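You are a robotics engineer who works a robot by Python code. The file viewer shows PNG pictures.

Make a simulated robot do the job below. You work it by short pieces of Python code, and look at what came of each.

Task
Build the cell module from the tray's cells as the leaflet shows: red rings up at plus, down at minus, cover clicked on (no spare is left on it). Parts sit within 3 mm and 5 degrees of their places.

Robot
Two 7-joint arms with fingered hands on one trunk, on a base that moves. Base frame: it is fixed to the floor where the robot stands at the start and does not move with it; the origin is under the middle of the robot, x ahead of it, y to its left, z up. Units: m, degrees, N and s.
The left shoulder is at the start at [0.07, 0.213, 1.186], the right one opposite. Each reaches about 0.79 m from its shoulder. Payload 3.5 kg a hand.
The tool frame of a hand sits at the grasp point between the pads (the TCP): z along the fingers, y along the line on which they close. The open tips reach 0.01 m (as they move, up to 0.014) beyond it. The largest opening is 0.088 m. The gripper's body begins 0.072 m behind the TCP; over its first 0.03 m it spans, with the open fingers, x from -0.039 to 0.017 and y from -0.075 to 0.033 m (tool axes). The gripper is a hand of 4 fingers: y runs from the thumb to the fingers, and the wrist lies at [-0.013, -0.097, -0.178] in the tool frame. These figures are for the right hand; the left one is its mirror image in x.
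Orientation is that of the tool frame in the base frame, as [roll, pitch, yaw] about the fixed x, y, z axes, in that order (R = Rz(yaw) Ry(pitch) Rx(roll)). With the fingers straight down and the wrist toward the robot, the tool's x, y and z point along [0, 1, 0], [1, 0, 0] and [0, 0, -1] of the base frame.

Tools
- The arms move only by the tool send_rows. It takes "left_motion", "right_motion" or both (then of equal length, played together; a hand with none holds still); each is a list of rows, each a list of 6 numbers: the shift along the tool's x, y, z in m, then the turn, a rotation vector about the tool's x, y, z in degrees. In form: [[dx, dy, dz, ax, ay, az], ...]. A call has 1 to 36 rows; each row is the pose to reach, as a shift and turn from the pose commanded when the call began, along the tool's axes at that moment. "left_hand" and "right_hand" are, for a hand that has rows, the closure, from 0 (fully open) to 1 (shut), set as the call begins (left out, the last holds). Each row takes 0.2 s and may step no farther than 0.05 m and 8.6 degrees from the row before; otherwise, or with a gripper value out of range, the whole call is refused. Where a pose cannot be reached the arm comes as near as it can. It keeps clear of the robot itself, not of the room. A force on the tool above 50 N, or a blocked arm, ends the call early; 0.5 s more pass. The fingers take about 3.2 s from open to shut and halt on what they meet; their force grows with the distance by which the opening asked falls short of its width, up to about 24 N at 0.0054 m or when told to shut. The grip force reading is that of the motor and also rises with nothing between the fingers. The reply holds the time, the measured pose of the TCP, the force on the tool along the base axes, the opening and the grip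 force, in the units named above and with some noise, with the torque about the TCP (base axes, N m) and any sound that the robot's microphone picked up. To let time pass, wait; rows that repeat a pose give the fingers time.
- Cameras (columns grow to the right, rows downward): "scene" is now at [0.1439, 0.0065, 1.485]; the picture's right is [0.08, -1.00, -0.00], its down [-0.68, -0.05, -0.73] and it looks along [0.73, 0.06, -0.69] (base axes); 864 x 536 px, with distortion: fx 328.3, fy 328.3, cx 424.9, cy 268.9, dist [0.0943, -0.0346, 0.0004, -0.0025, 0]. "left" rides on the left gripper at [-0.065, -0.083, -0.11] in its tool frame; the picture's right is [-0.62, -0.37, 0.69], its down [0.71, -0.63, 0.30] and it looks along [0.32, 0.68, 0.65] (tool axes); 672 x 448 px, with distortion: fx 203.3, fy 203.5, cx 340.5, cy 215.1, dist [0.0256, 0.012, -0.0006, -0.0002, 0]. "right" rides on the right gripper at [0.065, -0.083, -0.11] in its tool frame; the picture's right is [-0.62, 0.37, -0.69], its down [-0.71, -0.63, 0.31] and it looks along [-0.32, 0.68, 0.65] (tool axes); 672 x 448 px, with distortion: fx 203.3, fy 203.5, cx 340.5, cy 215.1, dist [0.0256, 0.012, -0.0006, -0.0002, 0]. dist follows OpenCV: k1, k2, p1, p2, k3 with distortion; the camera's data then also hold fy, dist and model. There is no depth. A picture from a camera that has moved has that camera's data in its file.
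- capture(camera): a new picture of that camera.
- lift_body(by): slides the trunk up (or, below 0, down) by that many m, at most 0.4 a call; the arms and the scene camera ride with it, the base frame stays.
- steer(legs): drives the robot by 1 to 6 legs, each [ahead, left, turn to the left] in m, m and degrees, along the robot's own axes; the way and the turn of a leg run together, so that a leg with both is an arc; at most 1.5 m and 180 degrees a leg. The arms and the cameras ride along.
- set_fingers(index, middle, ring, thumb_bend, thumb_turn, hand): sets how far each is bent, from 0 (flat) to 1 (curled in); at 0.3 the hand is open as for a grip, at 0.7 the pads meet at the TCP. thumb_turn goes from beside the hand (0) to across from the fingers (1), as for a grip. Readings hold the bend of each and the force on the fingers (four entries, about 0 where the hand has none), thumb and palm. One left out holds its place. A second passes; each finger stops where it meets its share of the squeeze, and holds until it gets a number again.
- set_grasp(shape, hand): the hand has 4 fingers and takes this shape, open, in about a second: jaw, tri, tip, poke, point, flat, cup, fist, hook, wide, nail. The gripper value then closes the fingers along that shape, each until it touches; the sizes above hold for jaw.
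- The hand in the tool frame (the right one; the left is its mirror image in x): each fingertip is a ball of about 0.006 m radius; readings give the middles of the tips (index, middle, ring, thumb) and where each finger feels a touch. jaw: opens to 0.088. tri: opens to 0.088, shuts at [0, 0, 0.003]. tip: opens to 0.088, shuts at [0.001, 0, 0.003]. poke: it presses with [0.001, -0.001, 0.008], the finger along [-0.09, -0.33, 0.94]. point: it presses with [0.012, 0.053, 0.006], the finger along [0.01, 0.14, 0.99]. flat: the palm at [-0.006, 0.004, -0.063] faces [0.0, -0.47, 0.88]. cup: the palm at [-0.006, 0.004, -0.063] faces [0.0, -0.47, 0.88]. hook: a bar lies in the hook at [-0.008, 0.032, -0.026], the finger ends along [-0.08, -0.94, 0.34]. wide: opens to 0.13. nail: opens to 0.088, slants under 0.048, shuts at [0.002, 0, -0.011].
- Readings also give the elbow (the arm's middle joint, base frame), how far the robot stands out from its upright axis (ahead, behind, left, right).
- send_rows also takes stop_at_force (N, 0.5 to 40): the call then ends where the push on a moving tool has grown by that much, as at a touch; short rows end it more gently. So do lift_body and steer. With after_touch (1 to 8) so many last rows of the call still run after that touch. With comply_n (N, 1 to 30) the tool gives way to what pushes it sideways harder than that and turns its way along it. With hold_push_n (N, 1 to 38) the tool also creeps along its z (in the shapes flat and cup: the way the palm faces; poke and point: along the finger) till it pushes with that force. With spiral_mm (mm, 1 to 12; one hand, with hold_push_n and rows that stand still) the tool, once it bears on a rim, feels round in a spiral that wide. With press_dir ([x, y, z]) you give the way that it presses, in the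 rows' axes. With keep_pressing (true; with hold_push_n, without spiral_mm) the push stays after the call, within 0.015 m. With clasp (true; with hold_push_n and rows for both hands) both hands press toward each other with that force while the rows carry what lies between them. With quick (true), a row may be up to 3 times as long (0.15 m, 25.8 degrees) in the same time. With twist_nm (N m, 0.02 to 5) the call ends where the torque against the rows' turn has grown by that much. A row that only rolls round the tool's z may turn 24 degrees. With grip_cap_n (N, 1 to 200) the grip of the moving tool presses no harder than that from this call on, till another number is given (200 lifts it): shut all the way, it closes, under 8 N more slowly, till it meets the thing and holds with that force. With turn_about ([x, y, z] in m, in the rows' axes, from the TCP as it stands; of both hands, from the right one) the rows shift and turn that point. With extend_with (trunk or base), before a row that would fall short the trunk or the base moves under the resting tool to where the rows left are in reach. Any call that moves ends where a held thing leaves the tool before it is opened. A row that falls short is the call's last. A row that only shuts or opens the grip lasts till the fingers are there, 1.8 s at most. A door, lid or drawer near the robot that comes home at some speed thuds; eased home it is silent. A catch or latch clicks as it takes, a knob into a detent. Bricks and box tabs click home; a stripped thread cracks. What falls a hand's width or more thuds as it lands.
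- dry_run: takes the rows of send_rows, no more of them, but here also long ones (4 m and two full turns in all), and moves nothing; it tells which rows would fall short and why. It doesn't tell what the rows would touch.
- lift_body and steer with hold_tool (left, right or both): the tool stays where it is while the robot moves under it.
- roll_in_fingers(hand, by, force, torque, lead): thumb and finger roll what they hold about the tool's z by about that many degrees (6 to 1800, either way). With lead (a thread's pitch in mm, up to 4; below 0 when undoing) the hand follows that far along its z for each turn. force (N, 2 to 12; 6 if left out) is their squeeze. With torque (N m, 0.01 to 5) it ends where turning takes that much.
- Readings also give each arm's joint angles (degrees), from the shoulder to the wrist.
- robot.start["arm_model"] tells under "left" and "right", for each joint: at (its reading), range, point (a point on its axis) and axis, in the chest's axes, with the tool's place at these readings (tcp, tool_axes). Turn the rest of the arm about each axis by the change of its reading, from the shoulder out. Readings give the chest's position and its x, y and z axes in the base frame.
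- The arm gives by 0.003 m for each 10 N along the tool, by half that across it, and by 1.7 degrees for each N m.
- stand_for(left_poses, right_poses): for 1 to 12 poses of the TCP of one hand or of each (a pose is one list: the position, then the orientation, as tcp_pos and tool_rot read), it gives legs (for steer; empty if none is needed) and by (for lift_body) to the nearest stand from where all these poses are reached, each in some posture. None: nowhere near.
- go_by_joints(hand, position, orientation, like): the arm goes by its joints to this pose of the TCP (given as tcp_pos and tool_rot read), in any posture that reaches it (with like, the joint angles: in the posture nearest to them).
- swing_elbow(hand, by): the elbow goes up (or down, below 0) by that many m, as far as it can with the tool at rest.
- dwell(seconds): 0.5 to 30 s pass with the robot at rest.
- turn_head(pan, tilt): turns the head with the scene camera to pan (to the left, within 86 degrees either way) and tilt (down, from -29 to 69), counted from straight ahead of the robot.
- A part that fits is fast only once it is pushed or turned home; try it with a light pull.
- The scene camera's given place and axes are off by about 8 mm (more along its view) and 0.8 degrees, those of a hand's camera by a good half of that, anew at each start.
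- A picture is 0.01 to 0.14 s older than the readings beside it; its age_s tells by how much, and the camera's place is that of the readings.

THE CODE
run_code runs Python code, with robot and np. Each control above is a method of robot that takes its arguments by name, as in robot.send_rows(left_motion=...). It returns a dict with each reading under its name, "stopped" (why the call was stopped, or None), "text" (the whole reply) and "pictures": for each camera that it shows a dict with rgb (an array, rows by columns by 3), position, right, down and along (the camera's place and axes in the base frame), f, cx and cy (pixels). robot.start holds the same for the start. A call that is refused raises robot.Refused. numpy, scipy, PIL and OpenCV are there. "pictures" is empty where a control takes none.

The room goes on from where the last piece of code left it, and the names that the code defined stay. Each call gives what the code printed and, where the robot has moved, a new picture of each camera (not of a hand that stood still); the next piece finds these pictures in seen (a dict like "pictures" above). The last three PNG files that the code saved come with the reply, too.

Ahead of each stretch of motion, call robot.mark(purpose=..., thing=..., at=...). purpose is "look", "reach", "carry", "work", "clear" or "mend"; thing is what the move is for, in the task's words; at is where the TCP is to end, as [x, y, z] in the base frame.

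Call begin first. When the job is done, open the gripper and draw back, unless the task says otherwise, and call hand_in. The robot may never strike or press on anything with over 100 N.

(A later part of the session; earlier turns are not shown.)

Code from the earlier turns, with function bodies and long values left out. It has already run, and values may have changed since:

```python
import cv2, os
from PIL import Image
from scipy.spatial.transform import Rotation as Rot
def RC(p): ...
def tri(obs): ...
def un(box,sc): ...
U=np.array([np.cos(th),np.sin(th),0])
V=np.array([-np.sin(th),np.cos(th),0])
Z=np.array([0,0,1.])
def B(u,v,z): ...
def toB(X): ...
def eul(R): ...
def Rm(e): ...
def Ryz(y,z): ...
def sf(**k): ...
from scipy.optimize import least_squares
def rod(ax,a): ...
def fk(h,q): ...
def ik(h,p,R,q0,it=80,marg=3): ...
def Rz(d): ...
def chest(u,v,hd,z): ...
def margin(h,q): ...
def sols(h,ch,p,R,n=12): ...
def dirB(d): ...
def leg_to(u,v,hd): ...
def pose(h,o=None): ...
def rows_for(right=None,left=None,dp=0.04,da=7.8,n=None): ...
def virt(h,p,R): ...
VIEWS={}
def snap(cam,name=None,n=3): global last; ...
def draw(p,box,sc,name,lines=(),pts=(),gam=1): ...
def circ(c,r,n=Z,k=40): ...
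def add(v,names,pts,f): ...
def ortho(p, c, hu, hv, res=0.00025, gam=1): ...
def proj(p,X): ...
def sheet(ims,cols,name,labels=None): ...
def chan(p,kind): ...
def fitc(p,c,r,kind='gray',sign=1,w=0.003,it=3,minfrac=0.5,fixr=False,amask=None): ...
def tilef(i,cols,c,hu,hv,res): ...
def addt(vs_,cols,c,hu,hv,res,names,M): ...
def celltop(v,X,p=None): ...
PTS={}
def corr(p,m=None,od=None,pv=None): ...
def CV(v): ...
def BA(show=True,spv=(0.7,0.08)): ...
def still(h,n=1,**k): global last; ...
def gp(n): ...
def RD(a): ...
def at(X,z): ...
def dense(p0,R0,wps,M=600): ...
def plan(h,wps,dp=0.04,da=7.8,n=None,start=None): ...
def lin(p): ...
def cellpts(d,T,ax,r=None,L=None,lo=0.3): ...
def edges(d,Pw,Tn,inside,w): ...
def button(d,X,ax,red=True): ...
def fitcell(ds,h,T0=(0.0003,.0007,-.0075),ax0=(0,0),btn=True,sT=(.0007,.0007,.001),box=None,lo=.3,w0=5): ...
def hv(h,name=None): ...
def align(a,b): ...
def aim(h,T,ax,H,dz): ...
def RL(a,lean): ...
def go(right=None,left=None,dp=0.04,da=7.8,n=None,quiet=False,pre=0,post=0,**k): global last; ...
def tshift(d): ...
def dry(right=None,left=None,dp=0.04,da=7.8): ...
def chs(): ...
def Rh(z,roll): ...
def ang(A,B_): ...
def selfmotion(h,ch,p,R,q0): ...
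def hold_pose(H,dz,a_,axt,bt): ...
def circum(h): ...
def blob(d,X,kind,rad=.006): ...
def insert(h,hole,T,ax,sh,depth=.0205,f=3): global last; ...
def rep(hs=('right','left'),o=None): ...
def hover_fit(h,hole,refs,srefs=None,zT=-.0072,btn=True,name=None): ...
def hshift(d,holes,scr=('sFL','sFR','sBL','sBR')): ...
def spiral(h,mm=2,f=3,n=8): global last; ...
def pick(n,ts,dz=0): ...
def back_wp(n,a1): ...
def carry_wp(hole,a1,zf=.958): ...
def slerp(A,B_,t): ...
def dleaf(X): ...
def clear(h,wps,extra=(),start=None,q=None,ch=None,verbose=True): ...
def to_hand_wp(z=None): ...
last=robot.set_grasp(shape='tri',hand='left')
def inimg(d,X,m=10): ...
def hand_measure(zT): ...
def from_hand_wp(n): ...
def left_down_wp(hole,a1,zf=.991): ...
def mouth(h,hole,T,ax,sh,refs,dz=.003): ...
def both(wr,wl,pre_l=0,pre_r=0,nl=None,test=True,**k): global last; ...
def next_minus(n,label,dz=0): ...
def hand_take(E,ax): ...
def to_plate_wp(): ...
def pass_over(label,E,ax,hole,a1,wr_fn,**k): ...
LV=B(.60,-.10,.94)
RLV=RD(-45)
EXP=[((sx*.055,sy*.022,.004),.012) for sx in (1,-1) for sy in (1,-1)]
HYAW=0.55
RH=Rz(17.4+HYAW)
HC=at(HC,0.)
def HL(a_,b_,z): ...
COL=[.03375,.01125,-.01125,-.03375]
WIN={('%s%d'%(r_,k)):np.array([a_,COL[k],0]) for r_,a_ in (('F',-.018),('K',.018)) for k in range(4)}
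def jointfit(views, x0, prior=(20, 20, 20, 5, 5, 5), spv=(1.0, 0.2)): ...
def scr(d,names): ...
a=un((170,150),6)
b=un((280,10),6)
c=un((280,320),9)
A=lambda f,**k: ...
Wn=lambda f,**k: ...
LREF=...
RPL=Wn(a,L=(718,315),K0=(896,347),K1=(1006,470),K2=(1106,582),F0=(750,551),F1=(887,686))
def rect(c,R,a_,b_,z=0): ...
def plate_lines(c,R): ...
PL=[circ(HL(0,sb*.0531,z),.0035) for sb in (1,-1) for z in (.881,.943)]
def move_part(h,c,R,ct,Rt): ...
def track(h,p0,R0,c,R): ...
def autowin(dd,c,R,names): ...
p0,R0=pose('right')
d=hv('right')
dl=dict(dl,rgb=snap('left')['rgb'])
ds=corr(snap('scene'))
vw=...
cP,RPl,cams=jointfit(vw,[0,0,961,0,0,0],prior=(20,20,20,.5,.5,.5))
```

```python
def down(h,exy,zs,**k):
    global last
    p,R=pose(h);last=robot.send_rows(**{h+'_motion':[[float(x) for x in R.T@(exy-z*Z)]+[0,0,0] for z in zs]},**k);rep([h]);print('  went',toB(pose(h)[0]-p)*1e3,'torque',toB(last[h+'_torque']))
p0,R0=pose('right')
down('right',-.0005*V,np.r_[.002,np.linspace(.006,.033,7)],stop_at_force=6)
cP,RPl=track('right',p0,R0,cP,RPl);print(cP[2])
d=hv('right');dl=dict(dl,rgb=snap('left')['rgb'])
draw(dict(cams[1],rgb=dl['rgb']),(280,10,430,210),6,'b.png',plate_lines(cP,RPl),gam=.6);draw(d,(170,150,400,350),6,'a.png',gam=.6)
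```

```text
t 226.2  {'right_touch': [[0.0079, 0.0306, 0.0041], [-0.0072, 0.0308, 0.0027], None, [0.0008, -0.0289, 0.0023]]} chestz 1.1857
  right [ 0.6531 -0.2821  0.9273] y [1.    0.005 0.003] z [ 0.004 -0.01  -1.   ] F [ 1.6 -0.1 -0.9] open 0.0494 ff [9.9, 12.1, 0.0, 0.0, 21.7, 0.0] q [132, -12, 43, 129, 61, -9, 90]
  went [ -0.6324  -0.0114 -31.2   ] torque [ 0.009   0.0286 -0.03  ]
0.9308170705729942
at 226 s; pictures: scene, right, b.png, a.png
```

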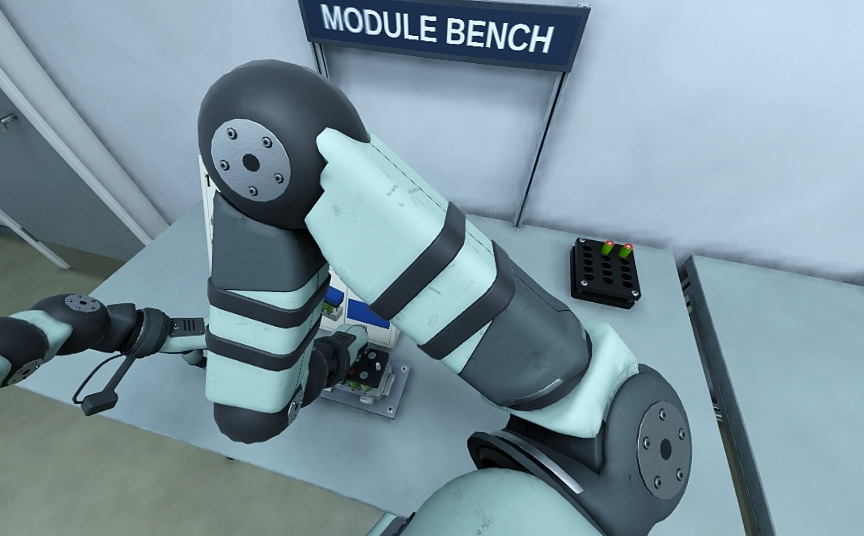

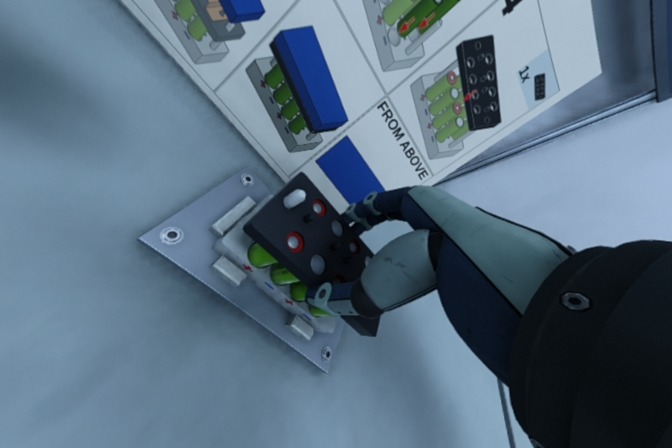

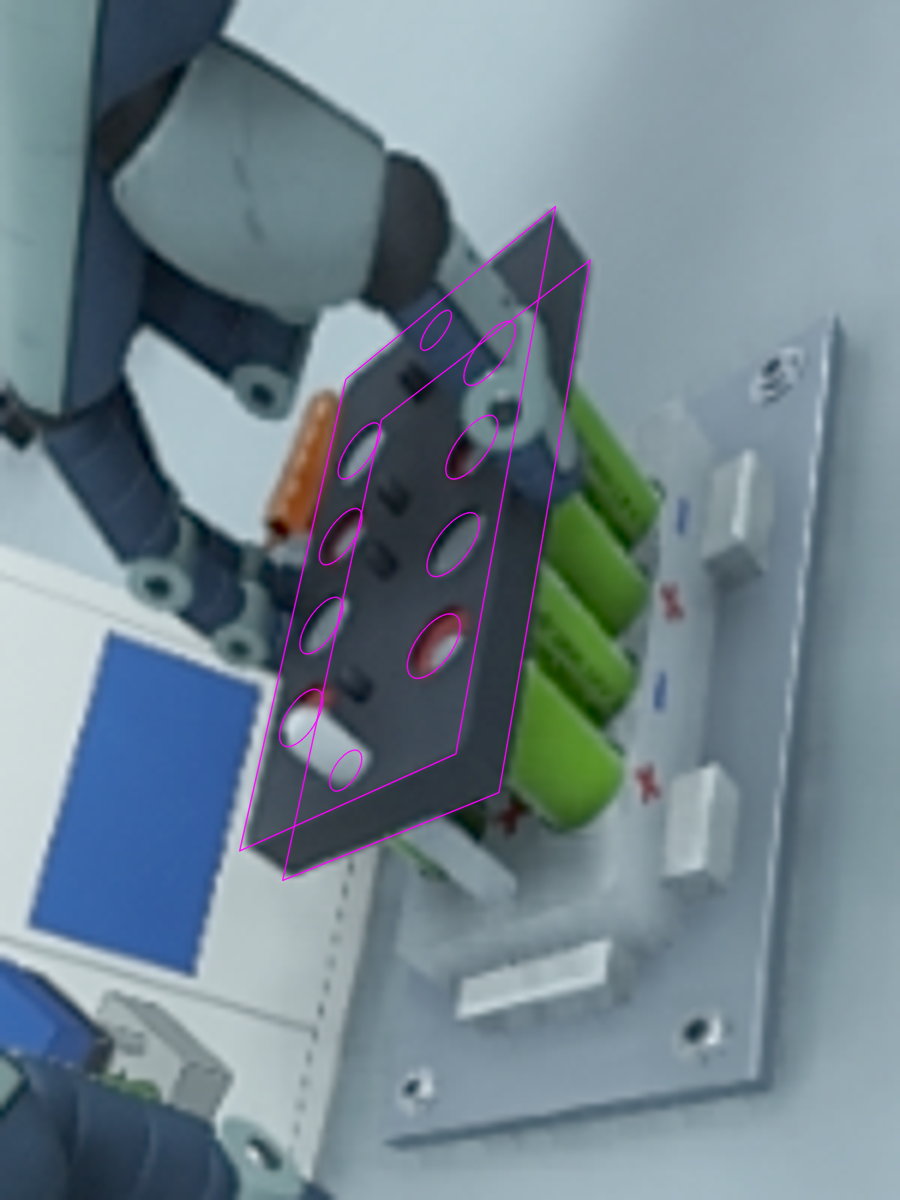

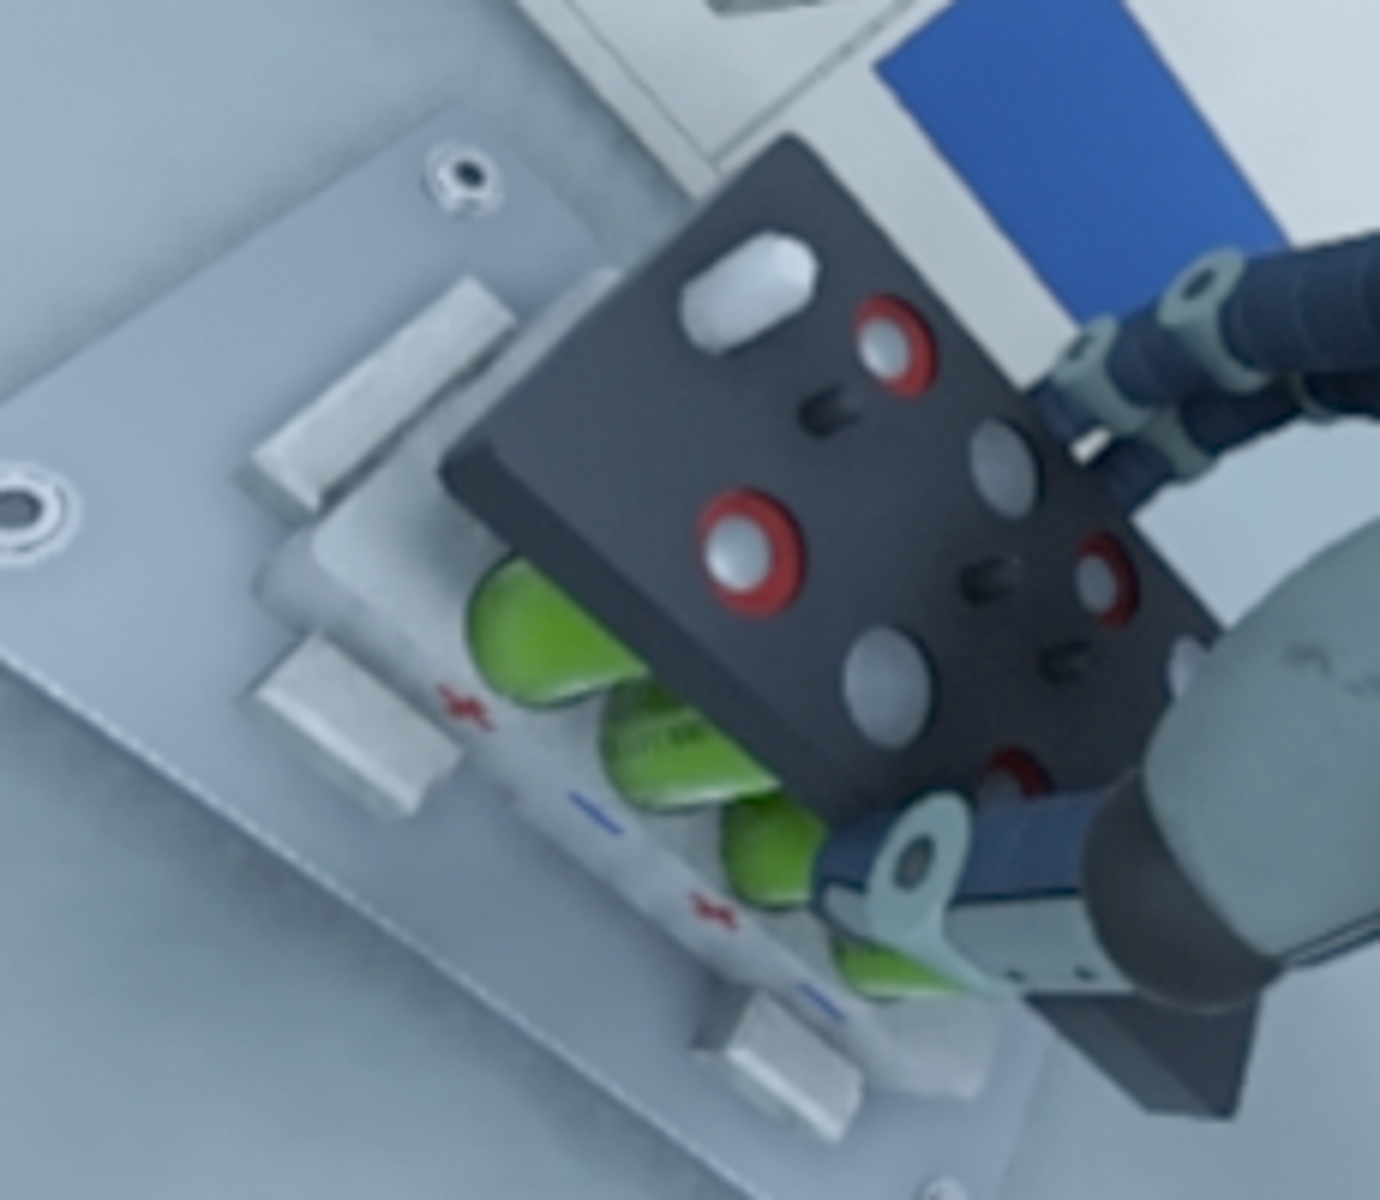

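```python
robot.mark(purpose="work",thing="top plate",at=list(at(HC,.925)))
p0,R0=pose('right')
down('right',.0003*U,[.002,.004,.006,.008],stop_at_force=10)
cP,RPl=track('right',p0,R0,cP,RPl)
d=hv('right','r24');dl=dict(dl,rgb=snap('left')['rgb'])
draw(dict(cams[1],rgb=dl['rgb']),(280,10,430,210),6,'b.png',plate_lines(cP,RPl),gam=.6);draw(d,(170,150,400,350),6,'a.png',gam=.6)
```

```text
t 227.6 STOPPED stopped in row 4 (right hand): the force on the tool changed by as much as was asked; the  {'right_touch': [[0.0087, 0.0302, 0.0035], [-0.0071, 0.0296, 0.0035], None, [-0.0004, -0.0294, 0.002]]} chestz 1.1858
  right [ 0.6549 -0.2827  0.9274] y [1.    0.007 0.009] z [ 0.009 -0.007 -1.   ] F [-0.4  0.3  2.4] open 0.0494 ff [9.6, 12.0, 0.0, 0.0, 21.8, 0.1] q [132, -12, 42, 128, 61, -9, 91]
  went [ 1.8131 -0.5682  0.1   ] torque [ 0.0447 -0.0245 -0.01  ]
at 228 s; pictures: scene, b.png, a.png
```

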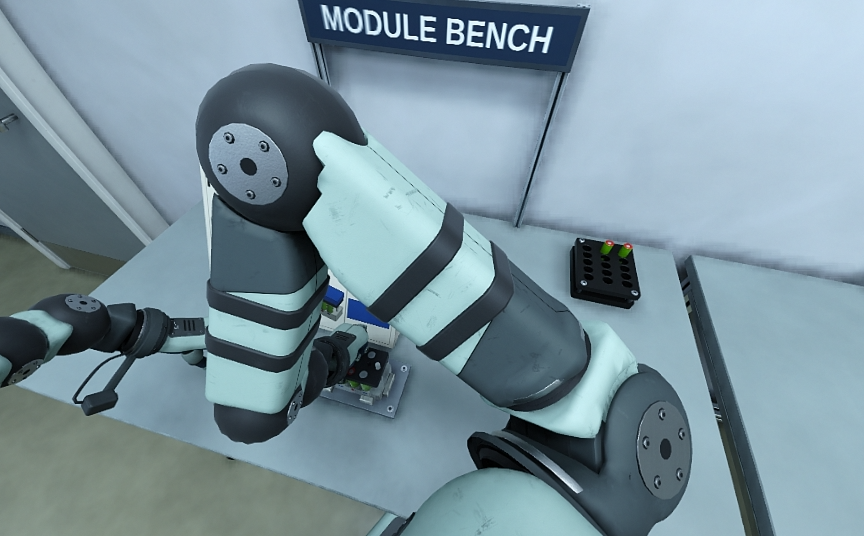

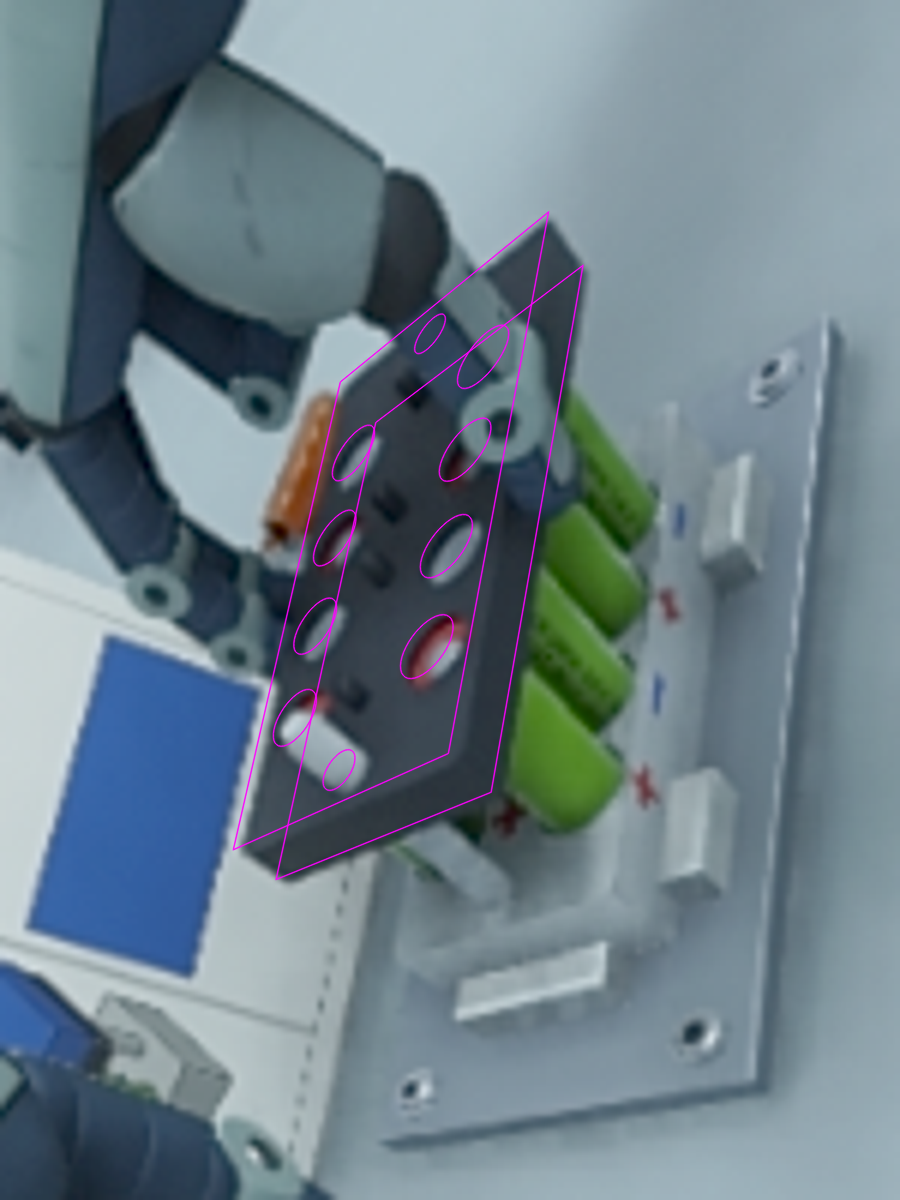

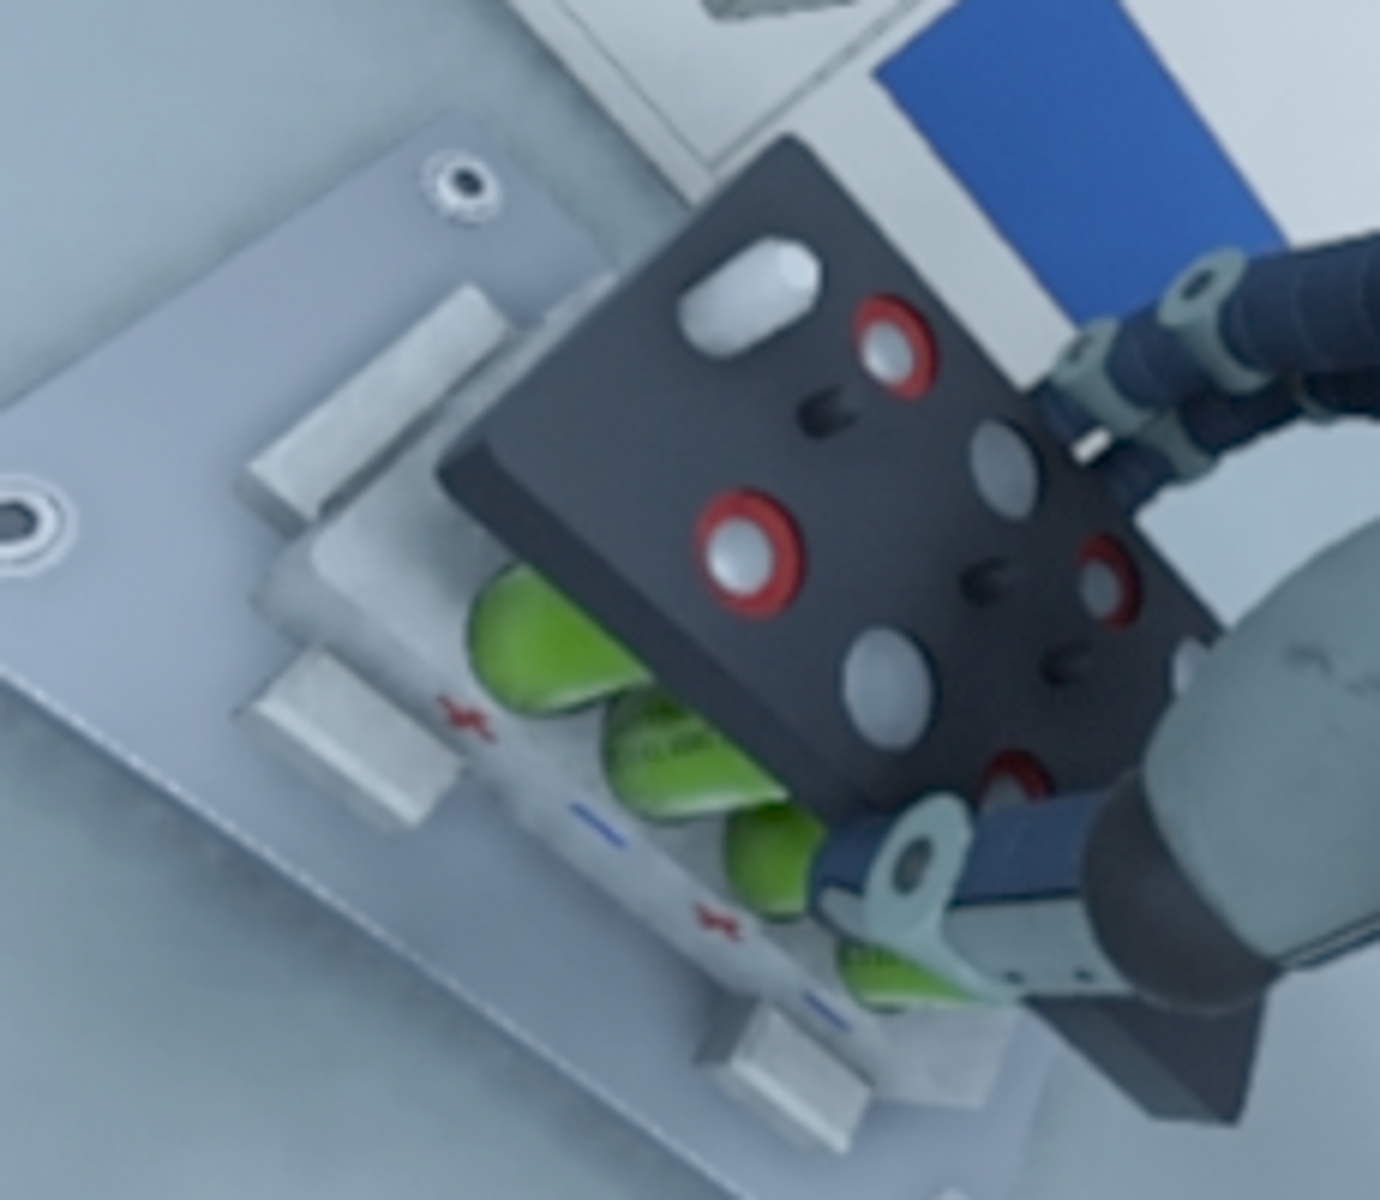

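```python
B1=(PTS['b1K']+PTS['b1F'])/2;a1=np.degrees(np.arctan2(*toB(PTS['b1K']-PTS['b1F'])[[1,0]]));print(toB(B1),a1)
def bar_lines(c,R,hgt=.012,t=.0015):
    return [rect(c,R,.021,.0245,0),rect(c,R,.00575,.0245,hgt-t)]+[circ(c+R@np.array([s_*.0145,0,0]),.003,R[:,2]) for s_ in (1,-1)]
ims=[]
for v in ('r22','r3','r2','l16','l19','r12'):
    dd=CV(v);q=proj(dd,B1)[0].astype(int);draw(dd,(q[0]-40,q[1]-40,q[0]+40,q[1]+40),6,'t.png',bar_lines(at(B1,.852),Rz(17.4+a1)),gam=.7);ims.append(np.array(Image.open('t.png')))
os.remove('t.png');sheet(ims,3,'a.png')
p,R=pose('right')
dry(right=[(at(p,.97),R),(B(.72,-.37,.97),RD(-30)),(at(B1,.9),RD(a1)),(at(B1,.862),RD(a1)),(at(B1,.92),RD(a1)),(HL(0,-.0225,.97),RD(90)),(HL(0,-.0225,.94),RD(90))])
RW=(B(.92,-.42,1.22),RD(50))
dry(right=[(at(p,.97),R),(B(.74,-.30,1.15),RD(10)),RW])
dry(right=[(at(p,.97),R),(B(.745,-.35,1.005),RD(-25)),(B(.9,-.6,1.0),RD(-60))],left=[(B(.6,-.12,1.0),RD(-45)),(B(.68,-.3,1.0),RD(-30)),(at(B1,.92),RD(a1)),(at(B1,.862),RD(a1))])
ch=chs()
for h,pp,RR in [('left',at(B1,.862),RD(a1)),('left',HL(0,.0225,.94),RD(-90)),('right',at(B1,.862),RD(a1)),('right',at(B1,.862),RD(a1+180)),('right',HL(0,-.0225,.94),RD(90)),('right',HL(0,.0225,.94),RD(-90))]:
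    so=sols(h,ch,pp,RR,16);print(h,[np.round(q) for q in so[:2]])
```

```text
[ 0.8047 -0.4592  0.8543] -15.187374114097379
[27] ['right hand would fall short: row 8, 9, 10, 11, 12, 13, 14, 15, 16, 17, 18, 19, 20, 21, 22, 23, 24, 25, 26, 27 (row 8: joint 4 at its end (1 is at the shoulder); short by 0.038 m and 5.0 degrees; the last pose is in reach with the trunk moved by 0.05 m; with extend_with the robot looks for a place from which the rows are in reach)']
[14] ['right hand would fall short: row 10, 11, 12, 13, 14 (row 10: joint 1, 5 at its end (1 is at the shoulder); short by 0.035 m and 6.0 degrees; another posture of the arm reaches the last pose; with extend_with the robot looks for a place from which the rows are in reach)']
[16, 16] ['left hand would fall short: row 12, 13, 14, 15, 16 (row 12: joint 2 at its end (1 is at the shoulder); short by 0.031 m and 2.0 degrees; no clear posture reaches the last pose from here; it does with the base -0.141 m ahead and -0.141 to the left and the trunk moved by -0.15; with extend_with the robot looks for a place from which the rows are in reach)']
left []
left [array([ 107.,  -15.,   54.,   63.,   30.,  -64., -136.]), array([ 109.,  -16.,   49.,   65.,   18.,  -65., -127.])]
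right []
right [array([ 124.,   30.,  -37.,  108.,  -43.,  -40., -132.]), array([ 128.,   34.,  -33.,  109.,  -33.,  -41., -136.])]
right []
right [array([121.,  -5.,  35.,  90.,  62., -62., 134.]), array([124.,  -7.,  31.,  92.,  54., -64., 139.])]
at 228 s; pictures: scene, a.png
```

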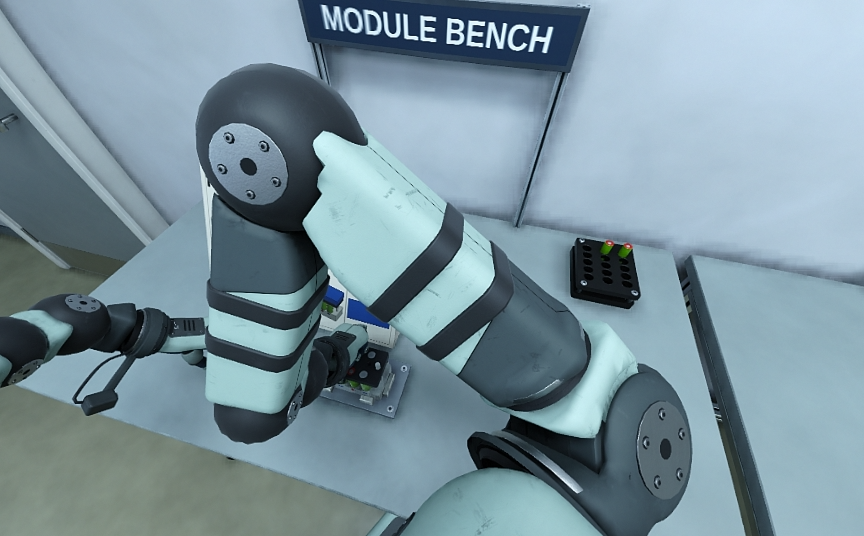

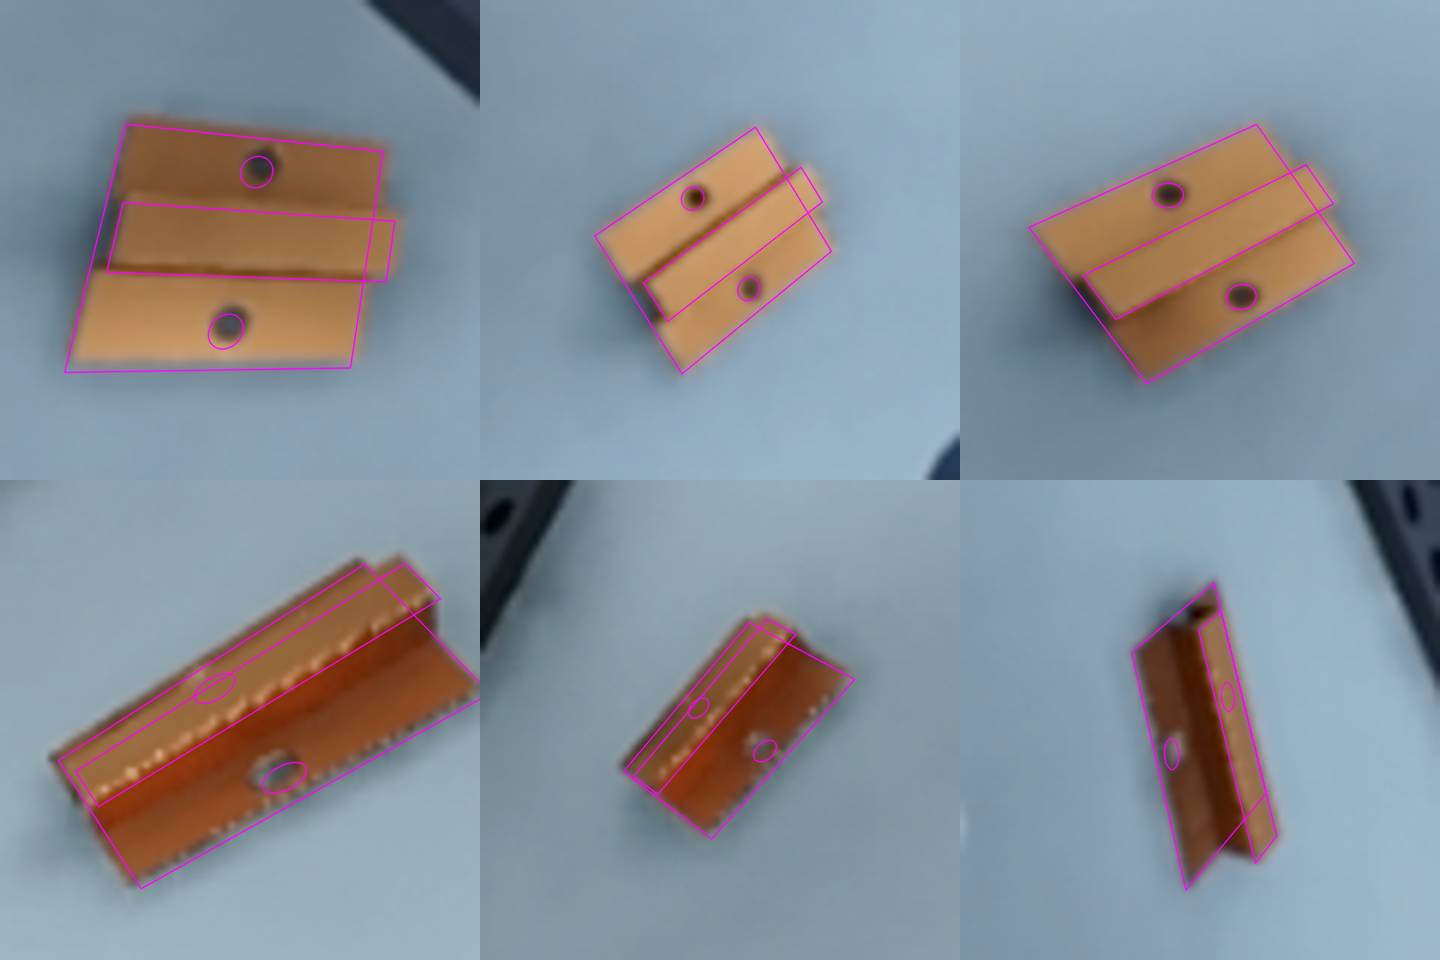

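```python
for u,v,hd in [(.30,-.55,55),(.28,-.55,45),(.30,-.5,40),(.32,-.5,30),(.28,-.5,35),(.30,-.42,25),(.26,-.45,35),(.25,-.56,58)]:
    ch=chest(u,v,hd,1.186);row=[]
    for h,pp,RR in [('right',at(B1,.862),RD(a1)),('right',at(B1,.96),RD(a1)),('right',B(.72,-.38,.98),RD(40)),('right',HL(0,-.0225,.94),RD(90)),('left',LV,RLV)]:
        so=sols(h,ch,pp,RR,12);row.append(round(margin(h,so[0])) if so else -1)
    print(u,v,hd,row)
```

```text
0.3 -0.55 55 [15, 6, -1, 9, 35]
0.28 -0.55 45 [18, 18, 8, 19, 48]
0.3 -0.5 40 [18, 12, -1, 13, 47]
0.32 -0.5 30 [24, 17, 6, 19, 34]
0.28 -0.5 35 [27, 20, 8, 21, 46]
0.3 -0.42 25 [22, 15, -1, 12, 22]
0.26 -0.45 35 [24, 18, 5, 15, 42]
0.25 -0.56 58 [22, 15, 4, 15, 17]
at 228 s; pictures: none, as the robot has not moved
```

```python
p,R=pose('right')
robot.mark(purpose="clear",thing="top plate",at=list(at(p,.98)))
still('right',1,right_hand=0.2)
go(right=[(at(p,.98),R,.025)])
d=hv('right','r25')
robot.mark(purpose="reach",thing="first copper bar",at=list(at(B1,.862)))
last=robot.steer(legs=[leg_to(.265,-.53,38)],hold_tool='left');rep();print(last['robot x, y, heading'],toB(last['chest position']))
ds=corr(snap('scene','s26'))
w=[(at(B1,.93)+B(-.02,.005,0),RD(a1)),(at(B1,.89),RD(a1),.02)]
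if dry(right=w) and clear('right',w)>.025:
    go(right=w,right_hand=.74);print(last['right_fingertips'])
    d=hv('right','r26');draw(d,(250,200,370,320),8,'a.png',bar_lines(at(B1,.852),Rz(17.4+a1),.0125),gam=.7)
sheet([ortho(x,at(HC,.9295),.04,.075,.00015,.55)[0] for x in (corr(VIEWS['r25']),ds)],1,'b.png')
```

```text
t 229.1  {'left_mean force': [-0.08, 0.14, -0.02], 'right_mean force': [0.44, 0.09, 1.29]} chestz 1.1858
  right [ 0.6534 -0.2823  0.9254] y [1.    0.005 0.   ] z [ 0.   -0.01 -1.  ] F [-1.   0.1  0.5] open 0.0726 ff [0.0, 0.0, 0.0, 0.0, 0.0, 0.0] q [132, -12, 42, 128, 61, -9, 90]
    tips [[0.0081, 0.0419, 0.0046], [-0.0065, 0.0421, 0.0034], [-0.0214, -0.0061, -0.0476], [0.0, -0.0418, 0.0022]]
t 230.3  {} chestz 1.1858
  right [ 0.6558 -0.284   0.981 ] y [1.    0.007 0.009] z [ 0.009 -0.01  -1.   ] F [0.6 0.3 0.3] open 0.0704 ff [0.1, 0.1, 0.0, 0.1, 0.0, 0.0] q [142, -7, 47, 131, 62, -16, 86]
t 234.3  {} chestz 1.1858
  right [ 0.6501 -0.4151  0.9805] y [ 0.921 -0.391  0.009] z [ 0.004 -0.013 -1.   ] F [ 0.4 -0.8 -0.3] open 0.0704 ff [0.1, 0.1, 0.0, 0.1, 0.1, 0.0] q [142, -7, 47, 131, 62, -16, 86]
  left [ 0.5967 -0.0989  0.9402] y [ 0.701 -0.713 -0.005] z [-0.009 -0.001 -1.   ] F [-0.8  1.2 -0.2] open 0.0222 ff [0.0, 0.0, 0.0, 0.1, 0.0, 0.0] q [120, 28, 29, 89, 3, -37, -93]
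[0.4088, -0.4257, 54.9] [ 0.266  -0.5284  1.1858]
[8] ['every row is in reach']
  clear of leaflet right (np.float64(0.043), 'cam', 7) q [124.   9.  20. 116.  51.  13.  53.]
t 236.2  {} chestz 1.1855
  right [ 0.8055 -0.4588  0.889 ] y [ 0.965 -0.262 -0.002] z [-0.002  0.    -1.   ] F [-0.2 -0.  -0.1] open 0.0231 ff [0.1, 0.1, 0.0, 0.0, 0.1, 0.0] q [125, 9, 19, 116, 50, 13, 54]
[[0.0059, 0.017, 0.0032], [-0.0067, 0.0169, 0.0028], [-0.0218, -0.006, -0.0471], [-0.0002, -0.0181, 0.0012]]
at 236 s; pictures: scene, right, a.png, b.png
```

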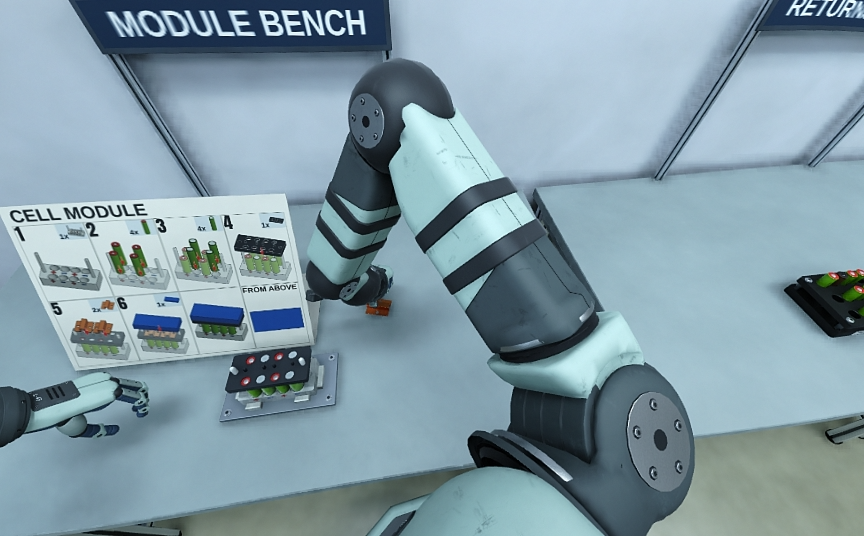

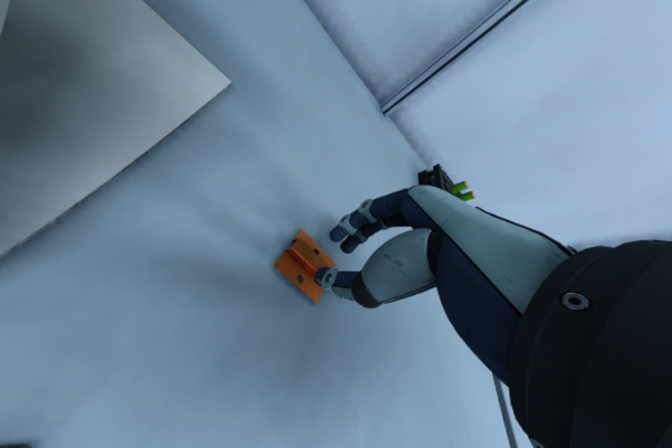

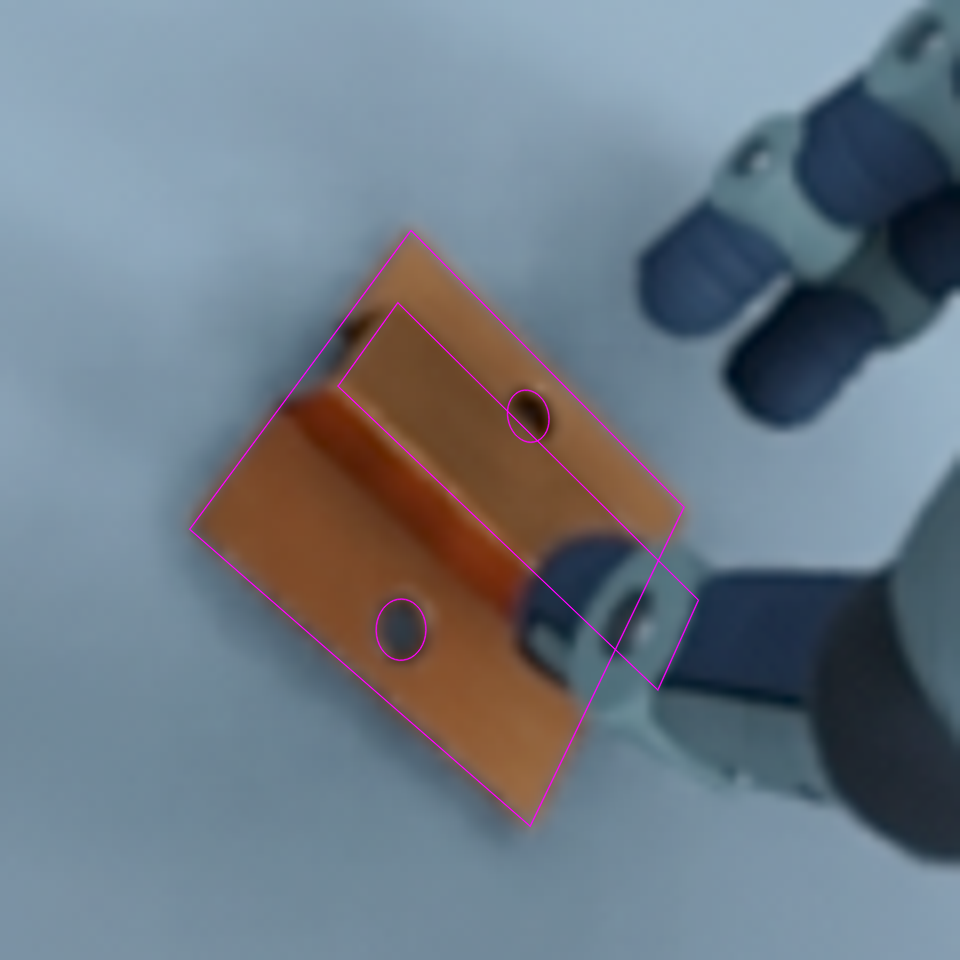

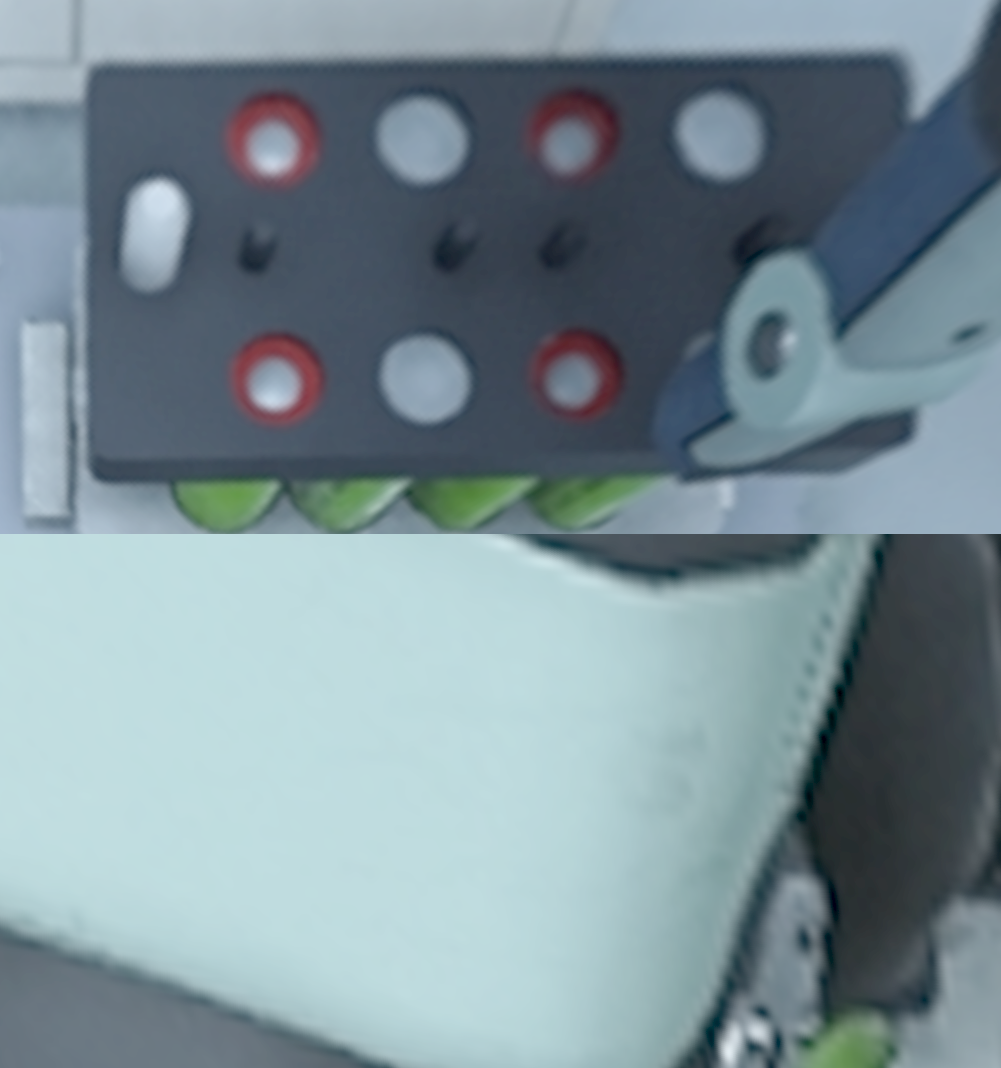

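```python
go(right=[(at(B1,.872),RD(a1),.008),(at(B1,.8615),RD(a1),.005)],stop_at_force=3)
still('right',1,right_hand=1.0,grip_cap_n=14)
ZP=.9295
p,R=pose('right');T1=HL(0,-.0226,0);ff=last['right_finger forces']
w=[(at(p,.885),R,.012),(B(.785,-.445,.95),RD(a1+6)),(B(.72,-.375,.985),RD(35)),(at(T1,.98)+B(.005,-.003,0),RD(86)),(at(T1,.964),RD(90+HYAW),.012)]
if min(ff[0],ff[1])>2 and dry(right=w) and clear('right',w)>.025:
    robot.mark(purpose="carry",thing="first copper bar",at=list(at(T1,.942)))
    go(right=w);print(last['right_fingertips'])
d=hv('right','r27');dl=hv('left','l27');ds=corr(snap('scene','s27'))
draw(d,(240,190,390,340),8,'a.png',gam=.6);draw(dl,(290,10,430,210),6,'b.png',gam=.6);draw(ds,(215,320,345,425),9,'c.png',gam=.6)
```

```text
t 238.0  {'right_touch': [[0.0096, 0.0181, 0.0096], None, None, None]} chestz 1.1856
  right [ 0.8047 -0.4586  0.8633] y [ 0.965 -0.262 -0.002] z [-0.001  0.002 -1.   ] F [ 1.3 -0.3  1.8] open 0.0231 ff [1.6, 0.0, 0.1, 0.0, 0.0, 0.0] q [120, 8, 18, 114, 50, 15, 56]
t 239.7  {'left_mean force': [-0.14, 0.02, 0.06], 'right_mean force': [0.26, 0.11, 1.4], 'right_touch': [[0.0068, 0.007, 0.0022], [-0.0084, 0.0036, 0.0019], None, [-0.0006, -0.006, 0.0016]]} chestz 1.1855
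  right [ 0.8044 -0.4604  0.8625] y [ 0.965 -0.262 -0.002] z [-0.002  0.    -1.   ] F [1.3 0.1 0.1] open 0.0118 ff [4.5, 5.9, 0.1, 0.0, 10.5, 0.1] q [120, 8, 18, 114, 50, 16, 56]
    tips [[0.0066, 0.0099, 0.0011], [-0.0079, 0.0078, 0.001], [-0.0205, -0.006, -0.0513], [0.0009, -0.0106, 0.0018]]
[19] ['every row is in reach']
  clear of leaflet right (np.float64(0.035), 'cam', 0) q [134.  22.  31. 122.   8.   5. -54.]
t 244.0  {'right_touch': [[0.0065, 0.0061, 0.0024], [-0.0082, 0.006, 0.0024], None, [-0.0015, -0.0062, 0.0017]]} chestz 1.1859
  right [ 0.6545 -0.3035  0.9633] y [-0.009  1.     0.002] z [ 0.003  0.002 -1.   ] F [-0.  -0.7 -0.4] open 0.0117 ff [3.8, 7.7, 0.0, 0.0, 11.5, 0.0] q [134, 22, 31, 122, 8, 6, -54]
[[0.0076, 0.0097, 0.002], [-0.0088, 0.009, 0.0028], [-0.021, -0.0041, -0.0546], [-0.0012, -0.0095, 0.0027]]
at 244 s; pictures: scene, right, a.png, b.png, c.png
```

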